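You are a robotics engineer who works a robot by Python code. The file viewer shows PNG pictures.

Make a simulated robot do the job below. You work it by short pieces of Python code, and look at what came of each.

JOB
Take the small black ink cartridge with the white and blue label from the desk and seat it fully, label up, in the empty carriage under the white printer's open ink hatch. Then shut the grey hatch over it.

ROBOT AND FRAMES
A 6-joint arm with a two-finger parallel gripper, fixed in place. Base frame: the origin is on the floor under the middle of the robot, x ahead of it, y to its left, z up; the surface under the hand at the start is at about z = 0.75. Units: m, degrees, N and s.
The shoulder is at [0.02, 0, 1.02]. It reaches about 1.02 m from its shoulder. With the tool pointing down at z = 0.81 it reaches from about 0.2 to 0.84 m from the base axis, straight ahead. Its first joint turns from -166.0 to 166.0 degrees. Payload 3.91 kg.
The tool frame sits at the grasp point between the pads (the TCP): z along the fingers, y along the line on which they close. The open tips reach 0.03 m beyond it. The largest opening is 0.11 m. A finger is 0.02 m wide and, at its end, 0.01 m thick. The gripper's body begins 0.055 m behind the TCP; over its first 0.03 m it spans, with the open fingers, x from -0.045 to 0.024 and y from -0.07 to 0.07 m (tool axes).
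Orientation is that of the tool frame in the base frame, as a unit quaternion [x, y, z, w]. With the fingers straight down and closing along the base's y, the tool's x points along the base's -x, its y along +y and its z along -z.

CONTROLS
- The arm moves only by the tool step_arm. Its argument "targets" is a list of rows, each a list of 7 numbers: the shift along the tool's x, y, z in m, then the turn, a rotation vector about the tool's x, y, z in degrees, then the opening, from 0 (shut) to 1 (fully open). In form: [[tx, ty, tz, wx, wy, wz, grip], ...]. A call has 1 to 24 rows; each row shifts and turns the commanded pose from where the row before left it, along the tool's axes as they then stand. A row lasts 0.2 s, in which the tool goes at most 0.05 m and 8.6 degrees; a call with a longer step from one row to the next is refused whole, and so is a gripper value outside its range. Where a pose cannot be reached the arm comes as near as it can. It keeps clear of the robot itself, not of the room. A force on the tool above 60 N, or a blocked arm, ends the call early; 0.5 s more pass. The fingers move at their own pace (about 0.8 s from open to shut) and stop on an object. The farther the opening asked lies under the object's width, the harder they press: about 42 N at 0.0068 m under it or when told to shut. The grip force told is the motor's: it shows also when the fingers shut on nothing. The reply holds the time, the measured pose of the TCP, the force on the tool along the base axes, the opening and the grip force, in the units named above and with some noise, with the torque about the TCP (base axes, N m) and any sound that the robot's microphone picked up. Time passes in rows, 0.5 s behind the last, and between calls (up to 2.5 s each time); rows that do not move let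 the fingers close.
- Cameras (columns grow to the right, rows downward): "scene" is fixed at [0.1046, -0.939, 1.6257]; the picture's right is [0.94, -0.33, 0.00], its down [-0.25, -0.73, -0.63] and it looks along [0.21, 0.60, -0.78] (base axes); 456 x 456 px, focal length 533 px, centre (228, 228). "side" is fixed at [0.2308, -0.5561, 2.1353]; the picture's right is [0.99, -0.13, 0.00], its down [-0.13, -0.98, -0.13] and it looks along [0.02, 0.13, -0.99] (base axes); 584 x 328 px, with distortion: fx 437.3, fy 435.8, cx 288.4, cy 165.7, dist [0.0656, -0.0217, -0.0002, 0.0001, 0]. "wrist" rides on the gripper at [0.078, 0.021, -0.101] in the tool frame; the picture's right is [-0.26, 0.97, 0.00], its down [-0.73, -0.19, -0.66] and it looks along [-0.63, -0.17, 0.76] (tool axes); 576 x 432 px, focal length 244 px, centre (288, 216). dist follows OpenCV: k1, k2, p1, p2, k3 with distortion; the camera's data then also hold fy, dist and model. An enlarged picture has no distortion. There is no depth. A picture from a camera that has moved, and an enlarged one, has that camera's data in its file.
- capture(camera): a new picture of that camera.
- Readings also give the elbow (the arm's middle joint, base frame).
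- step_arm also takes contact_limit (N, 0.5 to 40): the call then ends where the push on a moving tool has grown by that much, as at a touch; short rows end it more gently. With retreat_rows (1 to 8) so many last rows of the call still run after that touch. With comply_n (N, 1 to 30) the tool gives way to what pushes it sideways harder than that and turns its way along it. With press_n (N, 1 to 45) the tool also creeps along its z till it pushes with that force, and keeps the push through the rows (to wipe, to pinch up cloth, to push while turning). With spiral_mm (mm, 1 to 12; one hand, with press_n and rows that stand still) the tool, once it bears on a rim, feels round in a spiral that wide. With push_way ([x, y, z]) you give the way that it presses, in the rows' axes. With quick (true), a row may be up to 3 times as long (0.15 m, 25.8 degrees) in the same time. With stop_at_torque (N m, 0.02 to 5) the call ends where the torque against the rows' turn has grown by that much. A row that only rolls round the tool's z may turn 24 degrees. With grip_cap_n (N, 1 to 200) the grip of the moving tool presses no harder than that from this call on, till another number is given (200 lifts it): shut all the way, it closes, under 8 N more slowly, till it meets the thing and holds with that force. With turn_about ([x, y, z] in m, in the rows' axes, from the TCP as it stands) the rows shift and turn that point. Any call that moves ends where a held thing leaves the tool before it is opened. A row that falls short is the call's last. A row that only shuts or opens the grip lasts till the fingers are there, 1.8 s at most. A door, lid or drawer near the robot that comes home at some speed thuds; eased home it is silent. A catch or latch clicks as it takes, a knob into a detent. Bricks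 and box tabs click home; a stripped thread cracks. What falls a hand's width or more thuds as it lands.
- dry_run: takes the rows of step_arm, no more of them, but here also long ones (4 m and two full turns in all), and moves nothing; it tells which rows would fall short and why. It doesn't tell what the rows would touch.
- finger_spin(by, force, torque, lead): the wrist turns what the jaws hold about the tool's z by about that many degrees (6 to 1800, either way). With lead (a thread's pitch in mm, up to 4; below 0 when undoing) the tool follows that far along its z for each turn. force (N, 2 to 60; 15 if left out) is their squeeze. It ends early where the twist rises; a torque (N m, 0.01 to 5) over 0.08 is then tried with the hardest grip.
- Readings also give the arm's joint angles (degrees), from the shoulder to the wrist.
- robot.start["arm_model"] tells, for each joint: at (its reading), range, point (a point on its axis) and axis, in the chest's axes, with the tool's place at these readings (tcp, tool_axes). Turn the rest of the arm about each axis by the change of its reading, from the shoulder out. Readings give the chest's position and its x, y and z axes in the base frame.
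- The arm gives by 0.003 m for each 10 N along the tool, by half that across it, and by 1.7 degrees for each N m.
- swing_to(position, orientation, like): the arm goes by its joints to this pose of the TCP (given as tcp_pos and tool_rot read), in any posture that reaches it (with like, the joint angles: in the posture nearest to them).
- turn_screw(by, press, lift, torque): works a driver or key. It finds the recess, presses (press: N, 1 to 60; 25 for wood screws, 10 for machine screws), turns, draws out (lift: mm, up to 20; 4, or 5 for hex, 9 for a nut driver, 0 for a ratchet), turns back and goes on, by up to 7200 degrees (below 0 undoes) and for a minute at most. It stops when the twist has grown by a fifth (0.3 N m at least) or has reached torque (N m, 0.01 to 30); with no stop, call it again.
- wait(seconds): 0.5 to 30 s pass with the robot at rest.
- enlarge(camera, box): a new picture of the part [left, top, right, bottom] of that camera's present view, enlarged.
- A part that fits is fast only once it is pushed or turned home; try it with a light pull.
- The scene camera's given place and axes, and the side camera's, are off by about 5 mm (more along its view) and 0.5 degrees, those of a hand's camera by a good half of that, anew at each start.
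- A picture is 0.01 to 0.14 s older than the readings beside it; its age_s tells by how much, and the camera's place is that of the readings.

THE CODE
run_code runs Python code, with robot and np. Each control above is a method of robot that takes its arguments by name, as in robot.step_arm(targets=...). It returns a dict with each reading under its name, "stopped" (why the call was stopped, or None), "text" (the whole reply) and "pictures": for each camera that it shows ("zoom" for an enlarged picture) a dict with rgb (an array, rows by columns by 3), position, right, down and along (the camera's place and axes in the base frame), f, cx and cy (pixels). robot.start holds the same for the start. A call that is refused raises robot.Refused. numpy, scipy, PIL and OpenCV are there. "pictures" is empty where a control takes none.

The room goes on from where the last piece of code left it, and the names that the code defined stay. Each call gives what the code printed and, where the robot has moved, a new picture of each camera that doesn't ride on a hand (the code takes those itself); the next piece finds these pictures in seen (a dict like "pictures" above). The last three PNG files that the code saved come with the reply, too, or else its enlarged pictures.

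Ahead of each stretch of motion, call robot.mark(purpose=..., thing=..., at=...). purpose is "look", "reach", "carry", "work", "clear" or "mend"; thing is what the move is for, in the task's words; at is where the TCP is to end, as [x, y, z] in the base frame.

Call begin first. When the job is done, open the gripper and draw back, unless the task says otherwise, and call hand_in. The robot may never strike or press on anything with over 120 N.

Request:
begin()

```text
The code runs in /workdir/runs/start0.
time_s: 0.0
tcp_pos: [0.006, -0.4571, 1.0772]
tool_rot: [0.0, 1.0, 0.0, 0.0]
ft_force: [0.2, -0.1, -0.3]
torque: [0.01, -0.01, -0.03]
finger_gap: 0.11
gripper_force: 0.1
joint angles: [91.9, 15.9, 0.0, 91.8, 0.0, 72.3, -91.9]
elbow: [0.0138, -0.0855, 1.4298]
chest position: [0.0001, 0.0001, 1.0195]
chest axes: [[1.0, 0.0002, 0.0], [-0.0002, 1.0, 0.0], [0.0, 0.0, 1.0]]
at 0 s; pictures: scene, side
```

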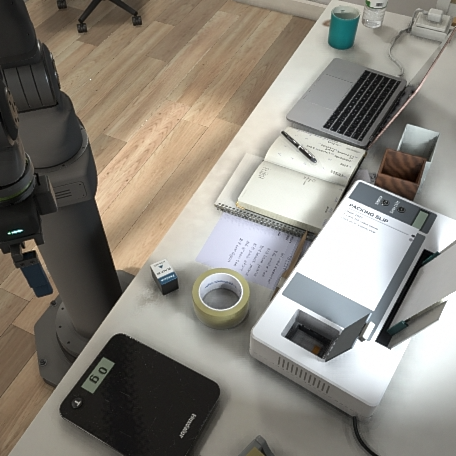

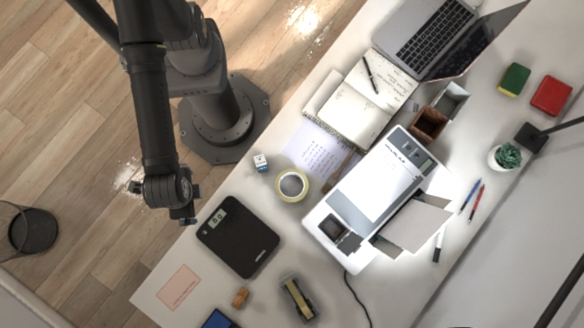

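```python
import numpy as np, cv2
from PIL import Image
print(robot.start.keys())
print(robot.start['arm_model'])
for k,v in robot.start['pictures'].items():
    print(k,{a:b for a,b in v.items() if a!='rgb'})
def save(p,name):
    Image.fromarray(np.asarray(p['rgb']).astype(np.uint8)).save(name)
r=robot.enlarge(camera='scene',box=[130,240,210,320]); z1=r['pictures']['zoom']; save(z1,'z1.png'); print({a:b for a,b in z1.items() if a!='rgb'}, z1['rgb'].shape)
r=robot.enlarge(camera='scene',box=[270,280,380,390]); z2=r['pictures']['zoom']; save(z2,'z2.png'); print({a:b for a,b in z2.items() if a!='rgb'})
r=robot.enlarge(camera='side',box=[305,200,375,270]); z3=r['pictures']['zoom']; save(z3,'z3.png'); print({a:b for a,b in z3.items() if a!='rgb'})
print(r['text'])
```

```text
dict_keys(['stopped', 'text', 'time_s', 'tcp_pos', 'tool_rot', 'ft_force', 'torque', 'finger_gap', 'gripper_force', 'joint angles', 'elbow', 'chest position', 'chest axes', 'pictures', 'arm_model'])
{'at': [91.88, 15.87, 0.0, 91.84, -0.03, 72.25, -91.85], 'range': [[-164.0, 164.0], [-84.0, 118.0], [0.0, 0.0], [2.0, 152.0], [-164.0, 164.0], [-115.0, 115.0], [-172.0, 172.0]], 'point': [[0.02, 0.0, -0.17], [0.02, 0.0, 0.0], [0.0189, -0.0344, 0.1212], [0.0172, -0.086, 0.4122], [0.0135, -0.1987, 0.3447], [0.005, -0.4577, 0.262], [0.005, -0.4577, 0.192]], 'axis': [[0.0, 0.0, -1.0], [0.9995, -0.0327, 0.0], [0.0, 0.0, 0.0], [0.9995, -0.0327, 0.0], [-0.0312, -0.9521, -0.3042], [0.9995, -0.0326, -0.0004], [-0.0005, -0.0007, -1.0]], 'slides': [False, False, False, False, False, False, False], 'tcp': [0.0049, -0.4578, 0.057], 'tool_axes': [[-1.0, 0.0003, 0.0005], [0.0003, 1.0, -0.0007], [-0.0005, -0.0007, -1.0]]}
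scene {'position': array([ 0.1046, -0.939 ,  1.6257]), 'right': array([ 0.9447, -0.3279,  0.    ]), 'down': array([-0.2544, -0.7331, -0.6307]), 'along': array([ 0.2068,  0.5958, -0.776 ]), 'f': 532.9, 'cx': 228.0, 'cy': 228.0, 'age_s': 0.039}
wrist {'position': array([-0.0754, -0.4361,  1.1795]), 'right': array([ 2.562e-01,  9.667e-01, -4.000e-04]), 'down': array([ 0.7302, -0.1933,  0.6553]), 'along': array([ 0.6334, -0.1682, -0.7554]), 'f': 243.8, 'cx': 288.0, 'cy': 216.0, 'age_s': 0.015}
side {'position': array([ 0.2308, -0.5561,  2.1353]), 'right': array([ 0.9913, -0.1318,  0.    ]), 'down': array([-0.1307, -0.9825, -0.133 ]), 'along': array([ 0.0175,  0.1319, -0.9911]), 'f': 437.3, 'cx': 288.4, 'cy': 165.7, 'fy': 435.8, 'dist': array([ 0.0656, -0.0217, -0.0002,  0.0001,  0.    ]), 'model': 'radial', 'age_s': 0.018}
{'position': array([ 0.1046, -0.939 ,  1.6257]), 'right': array([ 0.9447, -0.3279,  0.    ]), 'down': array([-0.2544, -0.7331, -0.6307]), 'along': array([ 0.2068,  0.5958, -0.776 ]), 'f': 3037.5, 'cx': 558.6, 'cy': -68.4, 'age_s': 0.039} (456, 456, 3)
{'position': array([ 0.1046, -0.939 ,  1.6257]), 'right': array([ 0.9447, -0.3279,  0.    ]), 'down': array([-0.2544, -0.7331, -0.6307]), 'along': array([ 0.2068,  0.5958, -0.776 ]), 'f': 2209.1, 'cx': -174.1, 'cy': -215.6, 'age_s': 0.039}
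{'position': array([ 0.2308, -0.5561,  2.1353]), 'right': array([ 0.9913, -0.1318,  0.    ]), 'down': array([-0.1307, -0.9825, -0.133 ]), 'along': array([ 0.0175,  0.1319, -0.9911]), 'f': 2046.2, 'cx': 51.2, 'cy': -160.7, 'age_s': 0.018}
4.68 times; it has an f, cx and cy of its own
at 0 s; pictures: z1.png, z2.png, z3.png
```

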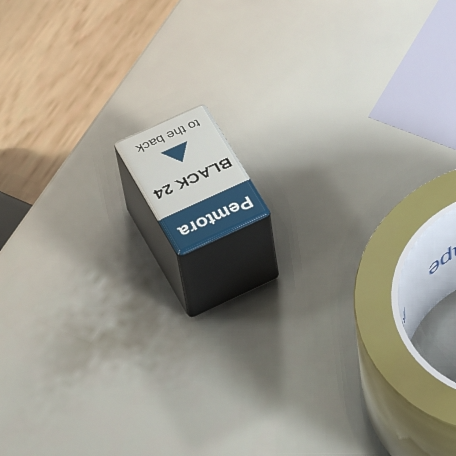

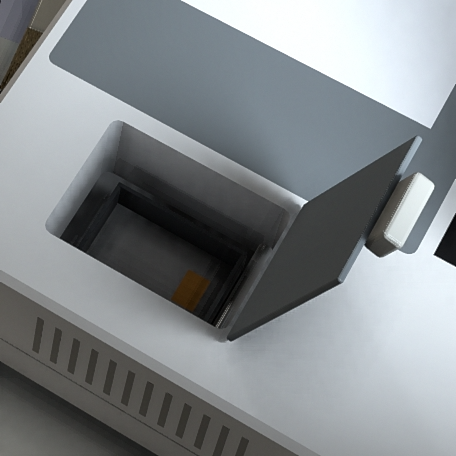

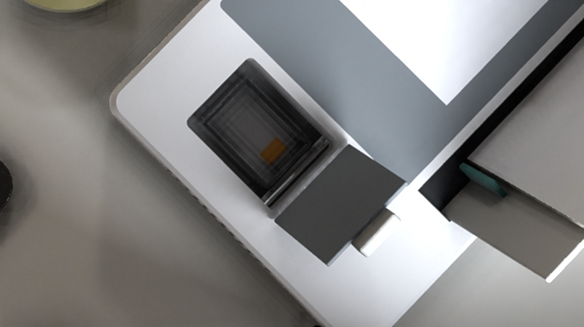

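```python
r=robot.enlarge(camera='side',box=[235,145,289,181]); z4=r['pictures']['zoom']; save(z4,'z4.png'); print({a:b for a,b in z4.items() if a!='rgb'}, z4['rgb'].shape)
r=robot.enlarge(camera='scene',box=[275,295,351,371]); z5=r['pictures']['zoom']; 
im=(255*(z5['rgb']/255.)**0.6).astype(np.uint8); Image.fromarray(im).resize((912,912),Image.BICUBIC).save('z5.png')
print({a:b for a,b in z5.items() if a!='rgb'})
r=robot.capture(camera='wrist'); w0=r['pictures']['wrist']; save(w0,'w0.png')
```

```text
{'position': array([ 0.2308, -0.5561,  2.1353]), 'right': array([ 0.9913, -0.1318,  0.    ]), 'down': array([-0.1307, -0.9825, -0.133 ]), 'along': array([ 0.0175,  0.1319, -0.9911]), 'f': 3963.8, 'cx': 531.0, 'cy': 188.2, 'age_s': 0.018} (327, 584, 3)
{'position': array([ 0.1046, -0.939 ,  1.6257]), 'right': array([ 0.9447, -0.3279,  0.    ]), 'down': array([-0.2544, -0.7331, -0.6307]), 'along': array([ 0.2068,  0.5958, -0.776 ]), 'f': 3197.4, 'cx': -282.0, 'cy': -402.0, 'age_s': 0.039}
at 0 s; pictures: z4.png, z5.png, w0.png
```

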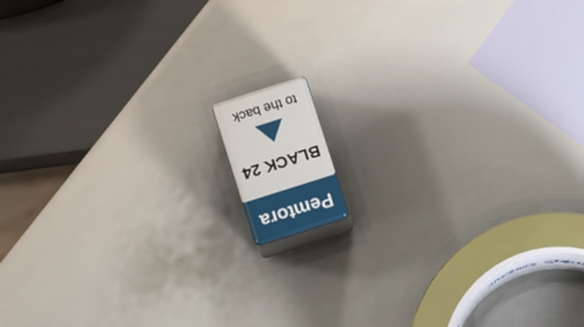

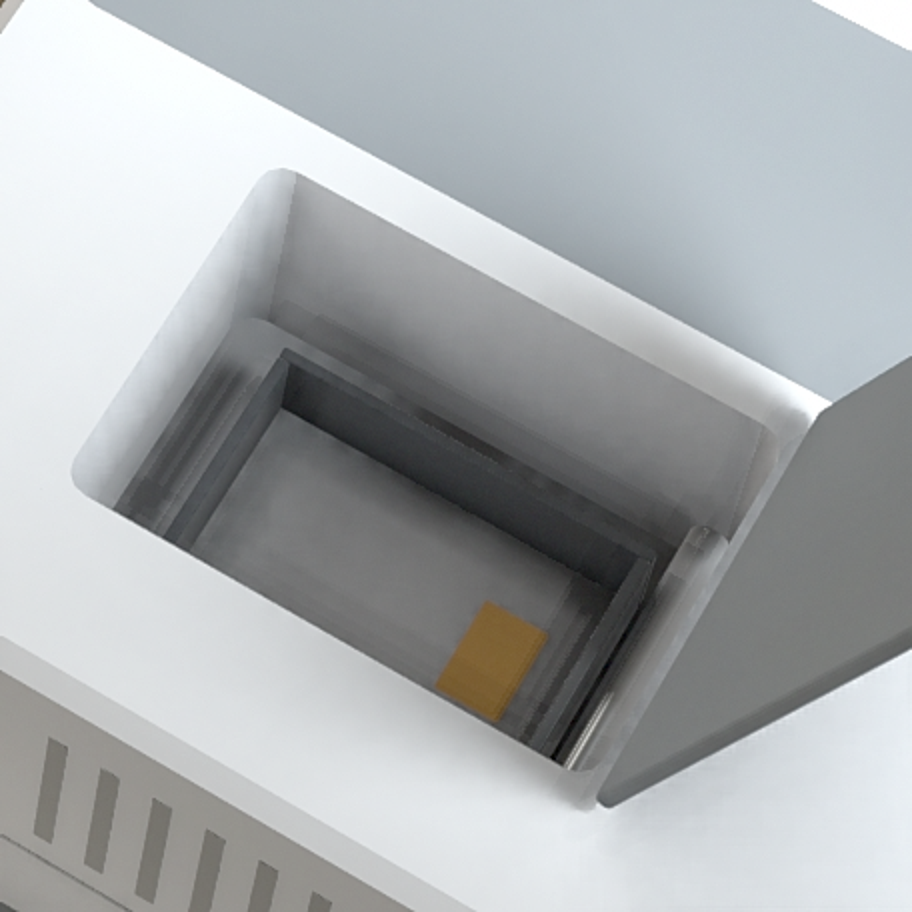

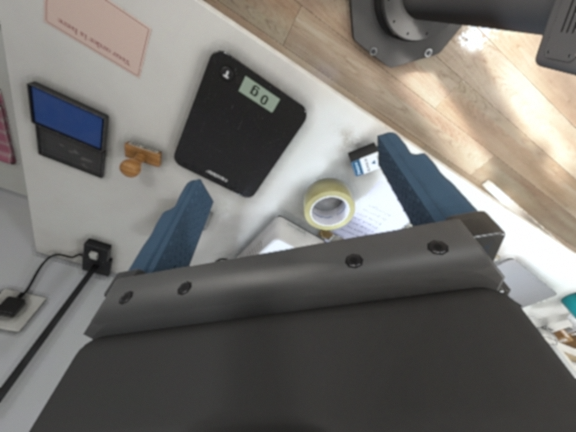

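```python
def ray(p,u,v):
    d=np.array(p['along'])+np.array(p['right'])*(u-p['cx'])/p['f']+np.array(p['down'])*(v-p['cy'])/p.get('fy',p['f'])
    return np.array(p['position']),d/np.linalg.norm(d)
def tri(*obs):
    A=np.zeros((3,3));b=np.zeros(3);rs=[]
    for p,u,v in obs:
        o,d=ray(p,u,v);M=np.eye(3)-np.outer(d,d);A+=M;b+=M@o;rs.append((o,M))
    x=np.linalg.solve(A,b)
    return x,[round(float(np.linalg.norm(M@(x-o))),4) for o,M in rs]
def onz(p,u,v,z):
    o,d=ray(p,u,v);return o+d*(z-o[2])/d[2]
def proj(p,X):
    d=np.array(X)-p['position'];z=d@p['along']
    return np.array([p['cx']+p['f']*(d@p['right'])/z,p['cy']+p.get('fy',p['f'])*(d@p['down'])/z])
np.set_printoptions(precision=4,suppress=True)
for a,b in [((114,144),(213,104)),((204,104),(305,76)),((271,213),(349,215)),((179,256),(257,245)),((189,317),(263,259)),((278,277),(353,229)),((369,118),(469,62))]:
    print('cart',tri((z1,*a),(z4,*b)))
for n,a,b in [('well FL',(117,118),(250,56)),('well FR',(43,230),(185,122)),('hatch tipL',(420,135),(407,182)),('hatch tip R',(341,283),(330,266)),('hatch base R',(229,341),(274,221)),('hatch baseL',(308,202),(348,144)),('pad',(188,272),(276,139)),('pad',(208,281),(286,148)),('grey corner',(48,58),(218,5))]:
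    print(n,tri((z2,*a),(z3,*b)))
r=robot.enlarge(camera='side',box=[312,210,372,262]); z6=r['pictures']['zoom']; print(z6['rgb'].shape)
r=robot.enlarge(camera='side',box=[305,211,365,245]); z6=r['pictures']['zoom']; print(z6['rgb'].shape,{a:b for a,b in z6.items() if a!='rgb'})
im=(255*(z6['rgb']/255.)**0.6).astype(np.uint8); Image.fromarray(im).resize((im.shape[1]*2,im.shape[0]*2),Image.BICUBIC).save('z6.png')
```

```text
cart (array([ 0.1532, -0.3345,  0.7903]), [0.0031, 0.0031])
cart (array([ 0.1858, -0.3293,  0.7916]), [0.0032, 0.0032])
cart (array([ 0.195 , -0.3791,  0.7914]), [0.0035, 0.0035])
cart (array([ 0.1624, -0.385 ,  0.7905]), [0.0033, 0.0033])
cart (array([ 0.162 , -0.3856,  0.7542]), [0.0034, 0.0034])
cart (array([ 0.1946, -0.3791,  0.7527]), [0.0034, 0.0034])
cart (array([ 0.2429, -0.3256,  0.7525]), [0.0036, 0.0036])
well FL (array([ 0.364 , -0.5388,  0.8405]), [0.0049, 0.0049])
well FR (array([ 0.3176, -0.5739,  0.8362]), [0.0044, 0.0044])
hatch tipL (array([ 0.4353, -0.6249,  0.9274]), [0.0049, 0.0049])
hatch tip R (array([ 0.3835, -0.6664,  0.9232]), [0.0042, 0.0042])
hatch base R (array([ 0.3641, -0.6423,  0.8418]), [0.0052, 0.0052])
hatch baseL (array([ 0.4163, -0.6016,  0.8482]), [0.0056, 0.0056])
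pad (array([ 0.3768, -0.5932,  0.7979]), [0.0045, 0.0045])
pad (array([ 0.3824, -0.5998,  0.7988]), [0.0046, 0.0046])
grey corner (array([ 0.3482, -0.5043,  0.8422]), [0.0046, 0.0046])
(327, 584, 3)
(327, 584, 3) {'position': array([ 0.2308, -0.5561,  2.1353]), 'right': array([ 0.9913, -0.1318,  0.    ]), 'down': array([-0.1307, -0.9825, -0.133 ]), 'along': array([ 0.0175,  0.1319, -0.9911]), 'f': 4199.7, 'cx': -154.2, 'cy': -435.7, 'age_s': 0.018}
at 0 s; pictures: z6.png
```

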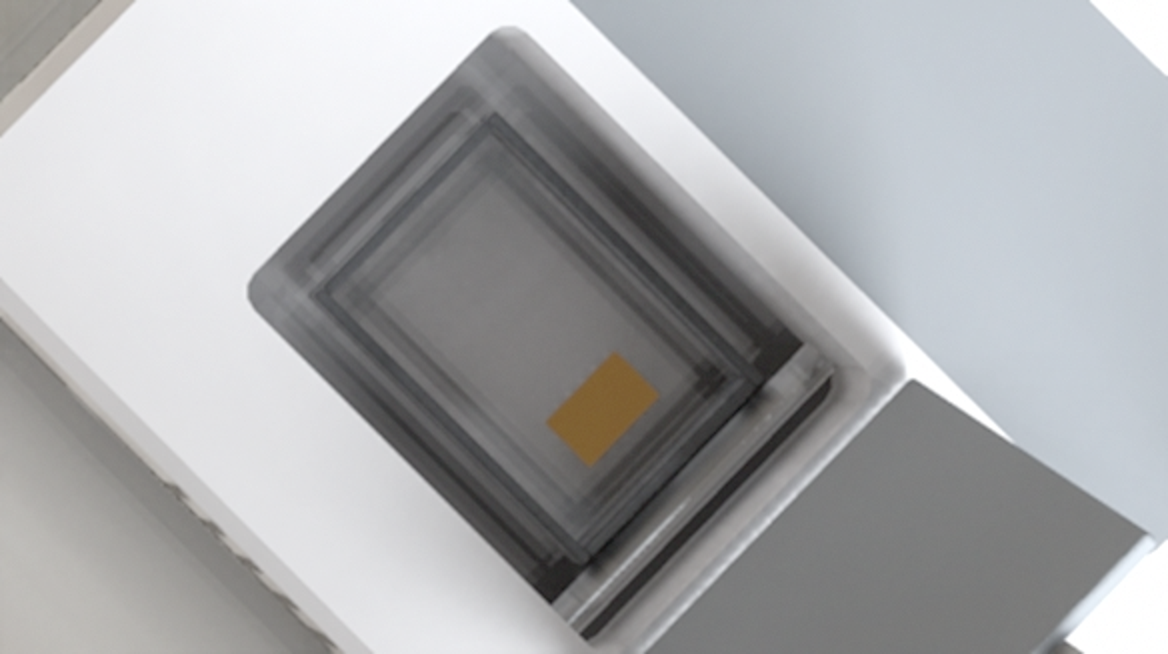

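```python
def zoom(cam,box,name=None,gamma=1.0,scale=1):
    r=robot.enlarge(camera=cam,box=[int(b) for b in box]); p=r['pictures']['zoom']
    p['cam']=cam; p['tcp']=np.array(r.get('tcp_pos',[np.nan]*3)); p['rot']=r.get('tool_rot')
    if name:
        im=(255*(p['rgb']/255.)**gamma).astype(np.uint8)
        Image.fromarray(im).resize((int(im.shape[1]*scale),int(im.shape[0]*scale)),Image.BICUBIC).save(name)
    return p
wa=zoom('wrist',[310,125,406,197],'wa.png',scale=2)
sf=zoom('scene',[0,225,80,305],'sf.png',gamma=0.7,scale=2)
df=zoom('side',[120,160,220,235],'df.png',gamma=0.7,scale=2)
for p in (wa,sf,df): print({a:b for a,b in p.items() if a!='rgb'},p['rgb'].shape)
```

```text
{'position': array([-0.0754, -0.4361,  1.1795]), 'right': array([ 0.2562,  0.9667, -0.0004]), 'down': array([ 0.7302, -0.1933,  0.6553]), 'along': array([ 0.6334, -0.1682, -0.7554]), 'f': 1462.8, 'cx': -132.0, 'cy': 546.0, 'age_s': 0.015, 'cam': 'wrist', 'tcp': array([nan, nan, nan]), 'rot': None} (432, 576, 3)
{'position': array([ 0.1046, -0.939 ,  1.6257]), 'right': array([ 0.9447, -0.3279,  0.    ]), 'down': array([-0.2544, -0.7331, -0.6307]), 'along': array([ 0.2068,  0.5958, -0.776 ]), 'f': 3037.5, 'cx': 1299.6, 'cy': 17.1, 'age_s': 0.039, 'cam': 'scene', 'tcp': array([nan, nan, nan]), 'rot': None} (456, 456, 3)
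{'position': array([ 0.2308, -0.5561,  2.1353]), 'right': array([ 0.9913, -0.1318,  0.    ]), 'down': array([-0.1307, -0.9825, -0.133 ]), 'along': array([ 0.0175,  0.1319, -0.9911]), 'f': 1909.0, 'cx': 805.0, 'cy': 24.7, 'age_s': 0.018, 'cam': 'side', 'tcp': array([nan, nan, nan]), 'rot': None} (327, 584, 3)
at 0 s; pictures: wa.png, sf.png, df.png
```

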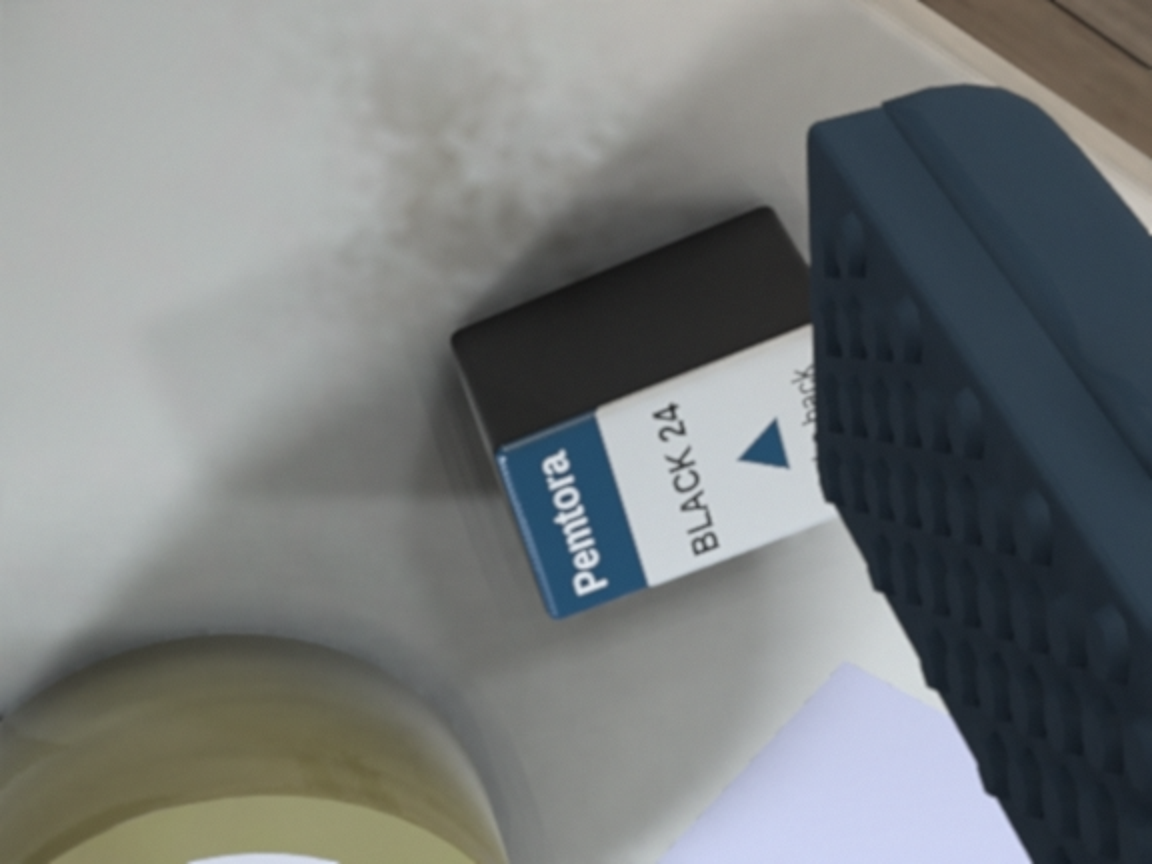

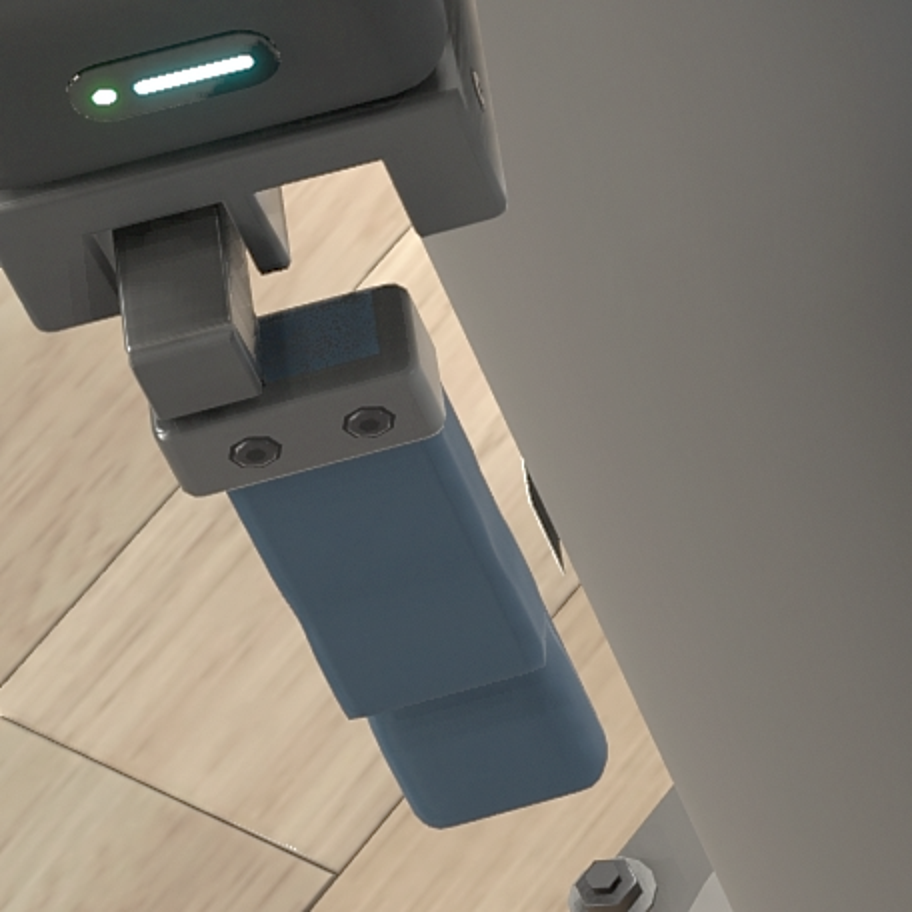

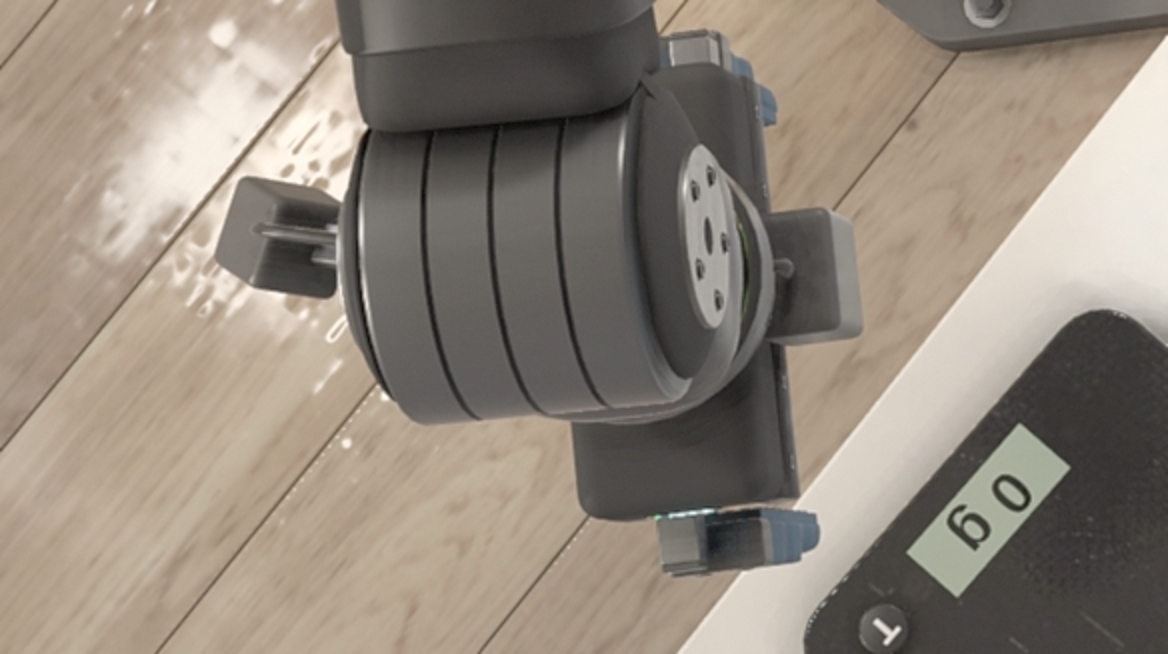

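```python
from scipy.spatial.transform import Rotation as Rot, Slerp
for n,a,b,c in [('tip',(182,162),(274,142),(738,461)),('L',(161,154),(255,125),(777,418)),('R',(186,140),(282,118),(789,468)),('bL',(158,220),(243,203),(596,412)),('bR',(250,180),(336,174),(648,586)),('paper',(369,118),(469,62),(846,661))]:
    c=(c[0]/2,c[1]/2)
    print(n,tri((z1,*a),(z4,*b),(wa,*c)),tri((z1,*a),(wa,*c)),tri((z4,*b),(wa,*c)))
print(proj(sf,[0.006+0.01,-0.4571-0.06,1.0772-0.03])*2,proj(sf,[0.006-0.01,-0.4571-0.06,1.0772-0.03])*2)
def Rdown(yaw_x):
    a=np.radians(yaw_x); x=np.array([np.cos(a),np.sin(a),0]); z=np.array([0,0,-1.]); y=np.cross(z,x)
    return Rot.from_matrix(np.c_[x,y,z])
def rows_from(poses,p0,R0):
    rows=[];p=np.array(p0,float);R=R0
    for q,Q,g in poses:
        t=R.inv().apply(np.array(q)-p); w=np.degrees((R.inv()*Q).as_rotvec())
        rows.append([*map(float,t),*map(float,w),float(g)]); p=np.array(q,float);R=Q
    return rows
def ease(n):
    s=np.linspace(0,1,n+1)[1:]; return 0.5-0.5*np.cos(np.pi*s)
def bez(P,s):
    P=[np.array(x,float) for x in P]
    while len(P)>1: P=[(1-s)*a+s*b for a,b in zip(P[:-1],P[1:])]
    return P[0]
def path(P,R0,R1,g0,g1,n):
    sl=Slerp([0,1],Rot.concatenate([R0,R1]))
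    return [(bez(P,s),sl(min(1,s)),g0+(g1-g0)*s) for s in ease(n)]
cur_p=np.array(robot.start['tcp_pos']);cur_R=Rot.from_quat(robot.start['tool_rot'])
tgt=np.array([0.174,-0.357,0.875])
ps=path([cur_p,[0.15,-0.37,1.0],tgt],cur_R,Rdown(100.4),1,0.58,16)
rows=rows_from(ps,cur_p,cur_R)
print(np.abs(np.array(rows)).max(0))
print(robot.dry_run(targets=rows)['text'])
```

```text
tip (array([ 0.1722, -0.3479,  0.7871]), [0.004, 0.0034, 0.0016]) (array([ 0.1761, -0.3443,  0.7808]), [0.0011, 0.0011]) (array([ 0.1692, -0.3485,  0.7904]), [0.0011, 0.0011])
L (array([ 0.1666, -0.3416,  0.7864]), [0.0039, 0.0033, 0.0012]) (array([ 0.1704, -0.3384,  0.7803]), [0.0009, 0.0009]) (array([ 0.1635, -0.3422,  0.7903]), [0.0007, 0.0007])
R (array([ 0.1758, -0.34  ,  0.7871]), [0.004, 0.0031, 0.0015]) (array([ 0.1795, -0.3366,  0.7811]), [0.0014, 0.0014]) (array([ 0.1729, -0.3407,  0.7894]), [0.0009, 0.0009])
bL (array([ 0.159 , -0.3675,  0.7864]), [0.0039, 0.0032, 0.0014]) (array([ 0.1625, -0.3645,  0.7807]), [0.0012, 0.0012]) (array([ 0.1561, -0.368 ,  0.7896]), [0.001, 0.001])
bR (array([ 0.1919, -0.3616,  0.7856]), [0.004, 0.0033, 0.0015]) (array([ 0.1958, -0.3585,  0.7798]), [0.0013, 0.0013]) (array([ 0.1888, -0.3621,  0.7883]), [0.001, 0.001])
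paper (array([ 0.2429, -0.3221,  0.7458]), [0.0044, 0.0037, 0.0019]) (array([ 0.248 , -0.3178,  0.7383]), [0.001, 0.001]) (array([ 0.2393, -0.3227,  0.7492]), [0.0013, 0.0013])
[621.2267 729.9684] [439.8203 779.815 ]
[0.0158 0.0183 0.0203 0.     0.     7.7646 0.996 ]
every row is in reach
at 0 s; pictures: scene, side
```

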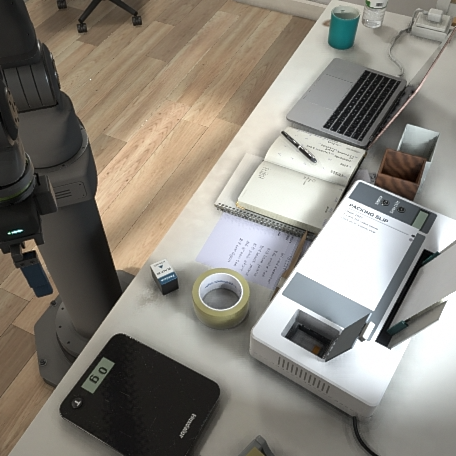

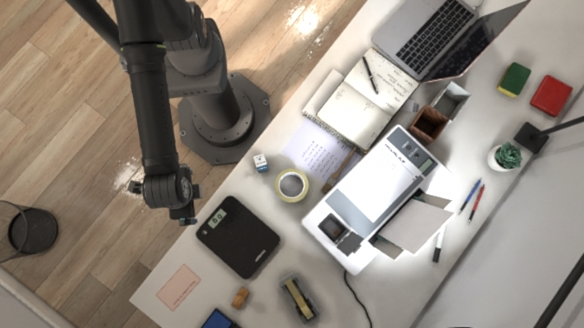

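```python
tgt=np.array([0.173,-0.356,0.86])
robot.mark(purpose='reach',thing='ink cartridge',at=tgt.tolist())
ps=path([cur_p,[0.16,-0.365,1.0],tgt],cur_R,Rdown(100.4),1,0.55,16)
rows=rows_from(ps,cur_p,cur_R)
r=robot.step_arm(targets=rows); print(r['text'])
cmd_p=tgt.copy();cmd_R=Rdown(100.4)
r1=r
w1=robot.capture(camera='wrist')['pictures']['wrist']
Image.fromarray(w1['rgb']).resize((1152,864),Image.BICUBIC).save('w1.png')
print({a:b for a,b in w1.items() if a!='rgb'})
```

```text
time_s: 4.2
tcp_pos: [0.1723, -0.3572, 0.8598]
tool_rot: [0.639, 0.769, -0.002, 0.0]
ft_force: [0.6, 0.7, 0.4]
torque: [-0.01, 0.03, 0.02]
finger_gap: 0.061
gripper_force: 0.1
joint angles: [66.9, 28.4, 0.0, 115.0, -0.2, 36.6, 12.8]
elbow: [0.0884, -0.16, 1.4041]
joints allow a turn about the tool's z of: [160.0, -180.0]
chest position: [0.0001, 0.0001, 1.0195]
chest axes: [[1.0, 0.0, 0.0], [0.0, 1.0, 0.0], [0.0, 0.0, 1.0]]
{'position': array([ 0.176 , -0.2756,  0.9615]), 'right': array([ 0.9968, -0.0797, -0.002 ]), 'down': array([-0.0588, -0.7514,  0.6572]), 'along': array([-0.0539, -0.655 , -0.7537]), 'f': 243.8, 'cx': 288.0, 'cy': 216.0, 'age_s': 0.043}
at 4 s; pictures: scene, side, w1.png
```

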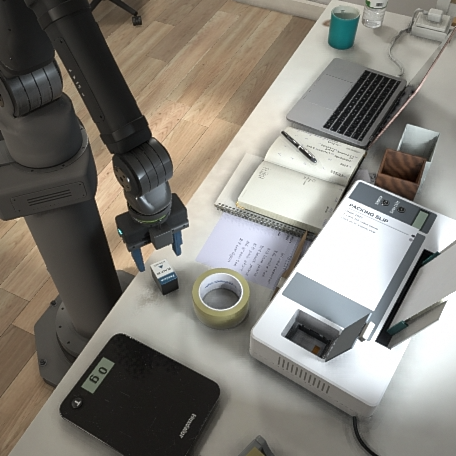

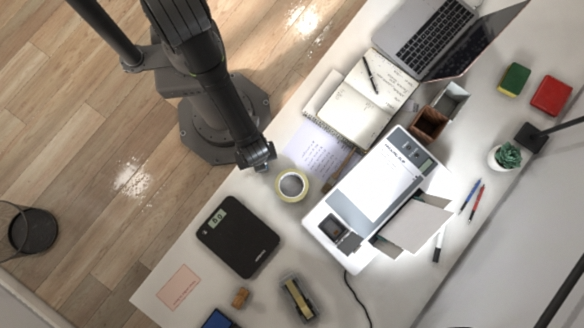

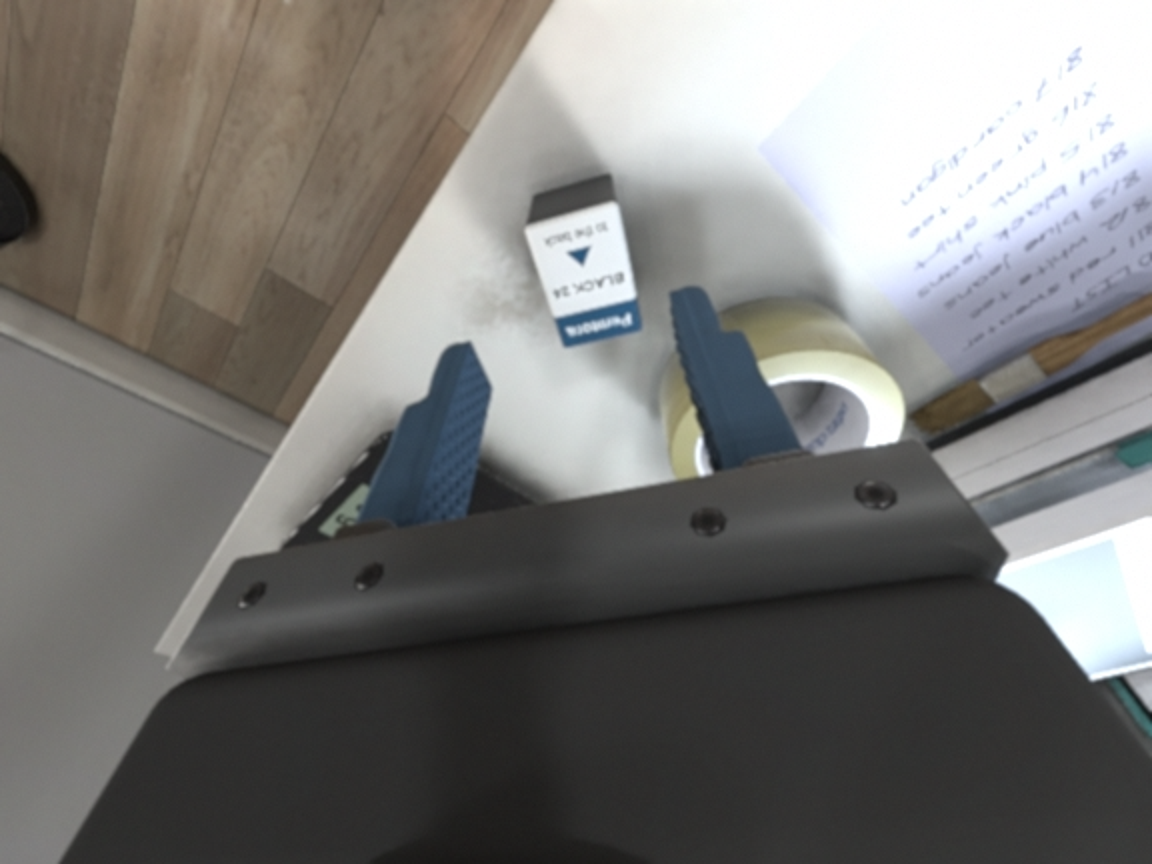

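```python
wb=zoom('wrist',[236,78,364,174],'wb.png',scale=2)
wc=zoom('wrist',[195,130,395,280],'wc.png',gamma=0.7,scale=2)
sb=zoom('scene',[115,215,201,301],'sb.png',gamma=0.7,scale=2)
for p in (wb,wc,sb): print({a:b for a,b in p.items() if a!='rgb'},p['rgb'].shape)
```

```text
{'position': array([ 0.176 , -0.2756,  0.9615]), 'right': array([ 0.9968, -0.0797, -0.002 ]), 'down': array([-0.0588, -0.7514,  0.6572]), 'along': array([-0.0539, -0.655 , -0.7537]), 'f': 1097.1, 'cx': 234.0, 'cy': 621.0, 'age_s': 0.043, 'cam': 'wrist', 'tcp': array([nan, nan, nan]), 'rot': None} (432, 576, 3)
{'position': array([ 0.176 , -0.2756,  0.9615]), 'right': array([ 0.9968, -0.0797, -0.002 ]), 'down': array([-0.0588, -0.7514,  0.6572]), 'along': array([-0.0539, -0.655 , -0.7537]), 'f': 702.1, 'cx': 267.8, 'cy': 247.7, 'age_s': 0.043, 'cam': 'wrist', 'tcp': array([nan, nan, nan]), 'rot': None} (432, 576, 3)
{'position': array([ 0.1046, -0.939 ,  1.6257]), 'right': array([ 0.9447, -0.3279,  0.    ]), 'down': array([-0.2544, -0.7331, -0.6307]), 'along': array([ 0.2068,  0.5958, -0.776 ]), 'f': 2825.6, 'cx': 599.2, 'cy': 68.9, 'age_s': 0.033, 'cam': 'scene', 'tcp': array([nan, nan, nan]), 'rot': None} (456, 456, 3)
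at 4 s; pictures: wb.png, wc.png, sb.png
```

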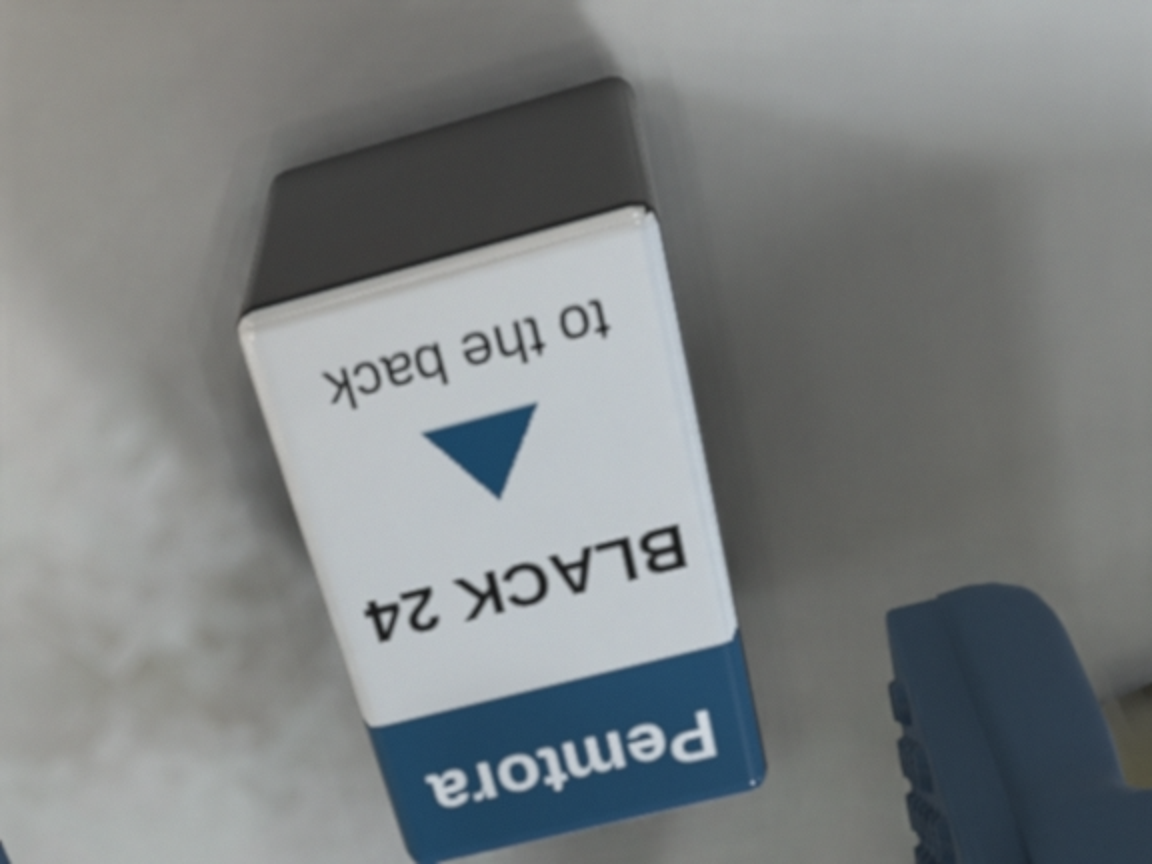

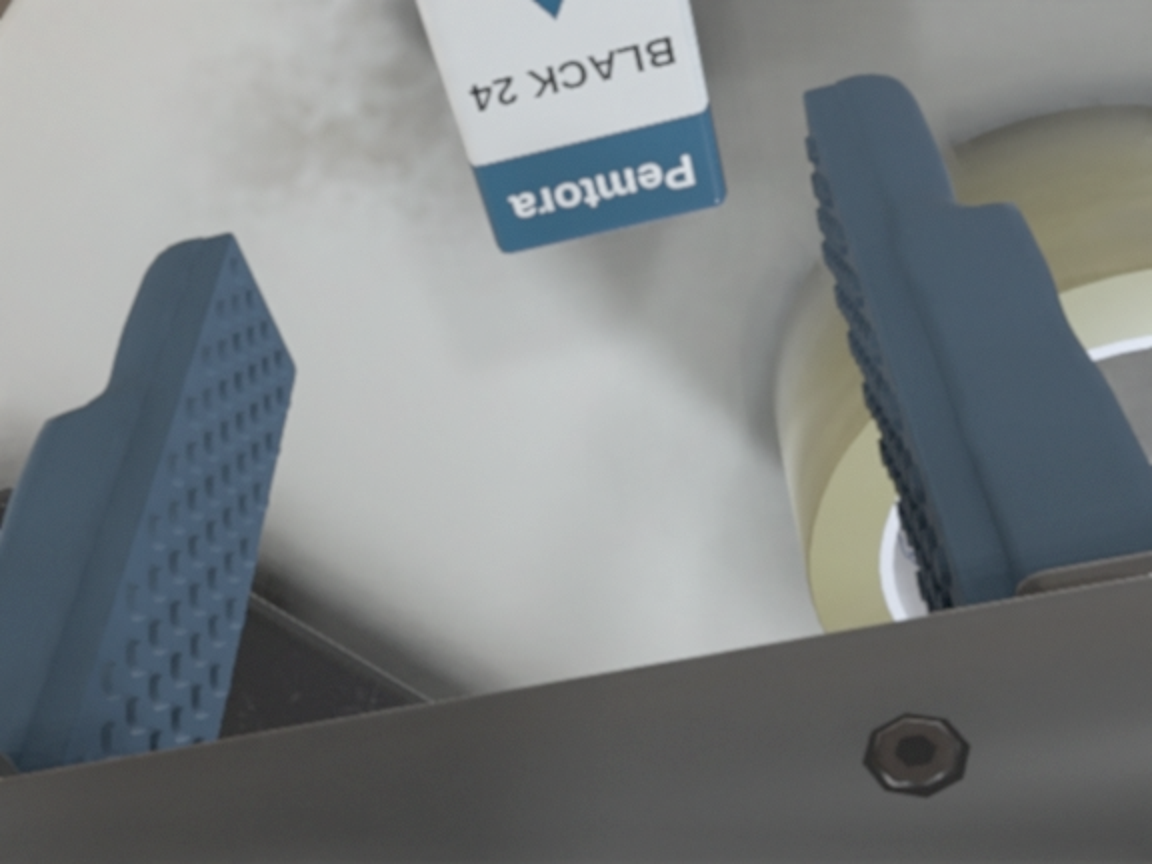

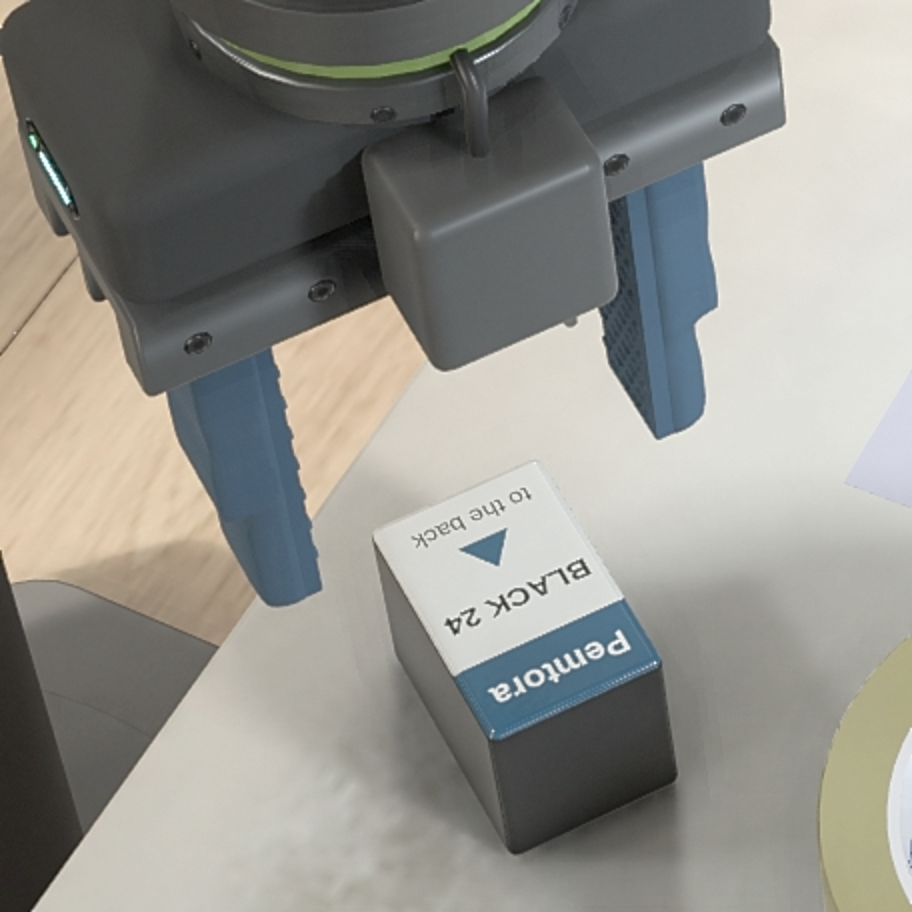

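```python
from scipy.optimize import least_squares
for p in (z1,z2,z5): p['cam']='scene'
for p in (z3,z4,z6): p['cam']='side'
w1['cam']='wrist'
def camR(p): return np.c_[p['right'],p['down'],p['along']]
T0=(np.array(robot.start['tcp_pos']),Rot.from_quat(robot.start['tool_rot']))
T1=(np.array(r1['tcp_pos']),Rot.from_quat(r1['tool_rot']))
for T,p in ((T0,wa),(T1,wb)):
    print(T[1].inv().apply(p['position']-T[0]), (T[1].inv().as_matrix()@camR(p)).T)
def corr(p,c):
    q=dict(p);R=camR(p);R2=R@Rot.from_rotvec(c[3:]).as_matrix()
    q['position']=p['position']+R@c[:3];q['right'],q['down'],q['along']=R2.T;return q
obs=[] # (name,pic,u,v,sigma_px)
def add(n,p,u,v,s=1,sig=1.0): obs.append((n,p,(u+0.5)/s-0.5 if False else u/s,v/s,sig))
for n,a,b,c,d,e in [('tip',(182,162),(274,142),(738,461),(500,499),(498,567)),('L',(161,154),(255,125),(777,418),(422,434),(458,549)),('R',(186,140),(282,118),(789,468),(538,403),(507,528)),('bL',(158,220),(243,203),(596,412),(368,727),(455,678)),('bR',(250,180),(336,174),(648,586),(737,634),(625,598))]:
    add(n,z1,*a,sig=1.5);add(n,z4,*b,sig=1.5);add(n,wa,*c,2,sig=1.5);add(n,wb,*d,2,sig=1.5);add(n,sb,*e,2)
add('paper',z1,369,118,sig=1.5);add('paper',z4,469,62,sig=1.5);add('paper',wa,846,661,2,1.5);add('paper',sb,845,483,2);add('paper',w1,757,149,2,0.7)
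add('padA',z5,487,600,2);add('padA',z6,616,351,2)
add('padB',z5,548,631,2);add('padB',z6,660,395,2)
add('padC',z5,498,720,2);add('padC',z6,590,467,2)
add('padD',z5,436,686,2);add('padD',z6,546,422,2)
add('rimFL',z5,286,349,2,2);add('rimFL',z6,492,111,2,2)
add('rimBL',z5,655,553,2,2);add('rimBL',z6,764,383,2,2)
fobs=[(wc,T1,0.061,1,1,805/2,93/2),(wc,T1,0.061,1,-1,231/2,233/2),(wc,T1,0.061,-1,-1,296/2,370/2),(wa,T0,0.11,1,1,809/2,128/2),(wa,T0,0.11,-1,1,826/2,500/2),(sb,T1,0.061,-1,1,660/2,439/2),(sb,T1,0.061,-1,-1,322/2,594/2)]
cams=['scene','side','wrist']
def BA(verbose=True):
    names=sorted({o[0] for o in obs})
    X0=[tri(*[(o[1],o[2],o[3]) for o in obs if o[0]==n])[0] for n in names]
    x0=np.r_[np.zeros(18),[0.0095,0.0,0.03],np.ravel(X0)]
    def res(x,det=False):
        C={c:x[6*i:6*i+6] for i,c in enumerate(cams)};hw,e,L=x[18:21];P=dict(zip(names,x[21:].reshape(-1,3)))
        out=[];D=[]
        for n,p,u,v,s in obs:
            q=corr(p,C[p['cam']]); d=proj(q,P[n])-[u,v]
            dist=np.linalg.norm(P[n]-q['position'])
            ss=np.hypot(s,p['f']*0.0005/dist) if p['cam']=='wrist' else s
            out+=list(d/ss);D.append((n,p['cam'],d*dist/p['f']*1000))
        for p,T,g,sx,sy,u,v in fobs:
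            X=T[0]+T[1].apply([sx*hw,sy*(g/2+e),L]);q=corr(p,C[p['cam']]);d=proj(q,X)-[u,v];dist=np.linalg.norm(X-q['position'])
            out+=list(d/(p['f']*0.0005/dist));D.append(('finger',p['cam'],d*dist/p['f']*1000))
        for c in cams:
            k=0.55 if c=='wrist' else 1
            out+=list(C[c][:3]/(np.array([0.004,0.004,0.007])*k))+list(C[c][3:]/np.radians(0.4*k))
        out+=[(hw-0.0095)/0.001,e/0.001,(L-0.03)/0.001]
        return (C,P,D) if det else np.array(out)
    s=least_squares(res,x0,x_scale=0.001)
    C,P,D=res(s.x,True)
    if verbose:
        print('cost',s.cost,'finger',s.x[18:21])
        for c in cams: print(c,C[c][:3],np.degrees(C[c][3:]))
        for n in names: print(n,P[n])
        print([(a,b,np.round(d,1).tolist()) for a,b,d in D if np.abs(d).max()>0.6])
    return C,P
C,P=BA()
def cc(p): return corr(p,C[p['cam']])
zt=np.mean([P[k][2] for k in ('tip','L','R')])
cs=[onz(cc(wb),236/2,322/2,zt-0.001),onz(cc(wb),655/2,207/2,zt-0.001),onz(cc(wc),727/2,202/2,zt-0.001),onz(cc(wc),503/2,255/2,zt-0.001)]
print(np.array(cs),np.mean(cs,0))
cs2=[onz(cc(sb),u/2,v/2,zt-0.001) for u,v in [(372,532),(537,460),(663,664),(494,743)]]
print(np.array(cs2),np.mean(cs2,0))
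for c_ in (cs,cs2):
    d=c_[0]+c_[1]-c_[2]-c_[3];e=c_[1]+c_[2]-c_[0]-c_[3];print(np.linalg.norm(d)/2,np.degrees(np.arctan2(d[1],d[0])),np.linalg.norm(e)/2,np.degrees(np.arctan2(e[1],e[0])))
for z in (0.745,0.75,0.755): print(z,proj(cc(sb),[*cs2[3][:2],z])*2,proj(cc(sb),[*cs2[2][:2],z])*2,proj(cc(wb),[*cs[0][:2],z])*2,proj(cc(wb),[*cs[1][:2],z])*2)
```

```text
[ 0.0814  0.021  -0.1023] [[-0.2562  0.9667  0.0004]
 [-0.7302 -0.1933 -0.6553]
 [-0.6334 -0.1682  0.7554]]
[ 0.0793  0.0183 -0.102 ] [[-0.2609  0.9654 -0.0003]
 [-0.7296 -0.1974 -0.6547]
 [-0.6321 -0.1706  0.7558]]
cost 36.813633734469306 finger [0.0095 0.0012 0.0299]
scene [ 0.0011 -0.      0.0133] [-0.0964 -0.1956  0.4549]
side [ 0.0016 -0.0012  0.0041] [-0.0338  0.1416  0.026 ]
wrist [0.0043 0.002  0.0021] [-0.2806 -0.6647  0.2805]
L [ 0.169  -0.3438  0.7911]
R [ 0.1783 -0.3422  0.7913]
bL [ 0.1616 -0.3692  0.7902]
bR [ 0.194  -0.3635  0.7902]
padA [ 0.3781 -0.5899  0.793 ]
padB [ 0.3838 -0.5975  0.7941]
padC [ 0.3714 -0.6072  0.7939]
padD [ 0.3657 -0.5994  0.7932]
paper [ 0.244  -0.3256  0.7518]
rimBL [ 0.3985 -0.5973  0.8076]
rimFL [ 0.3633 -0.5503  0.8062]
tip [ 0.1747 -0.3498  0.7911]
[('paper', 'side', [-0.4, 0.7]), ('paper', 'wrist', [1.6, -1.1]), ('finger', 'wrist', [1.7, -1.2]), ('finger', 'wrist', [-0.6, 1.3]), ('finger', 'wrist', [-0.8, 0.0])]
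[[ 0.156  -0.3346  0.7902]
 [ 0.1879 -0.3292  0.7902]
 [ 0.196  -0.3777  0.7902]
 [ 0.1646 -0.3834  0.7902]] [ 0.1761 -0.3562  0.7902]
[[ 0.1556 -0.3343  0.7902]
 [ 0.1874 -0.329   0.7902]
 [ 0.1967 -0.3789  0.7902]
 [ 0.1646 -0.3848  0.7902]] [ 0.1761 -0.3567  0.7902]
0.04936533619691589 99.75739255878982 0.03220441021567515 9.93735545817635
0.05102683837860813 100.32199021253082 0.032455395454931826 10.002433412026413
0.745 [520.3184 880.6805] [683.2705 803.0475] [278.9108 150.9587] [626.2983  50.9736]
0.75 [517.4944 865.9235] [681.0953 788.14  ] [274.8877 167.0011] [628.9752  65.5282]
0.755 [514.6486 851.0525] [678.9034 773.1184] [270.7081 183.6671] [631.7594  80.6655]
at 4 s; pictures: none, as the robot has not moved
```

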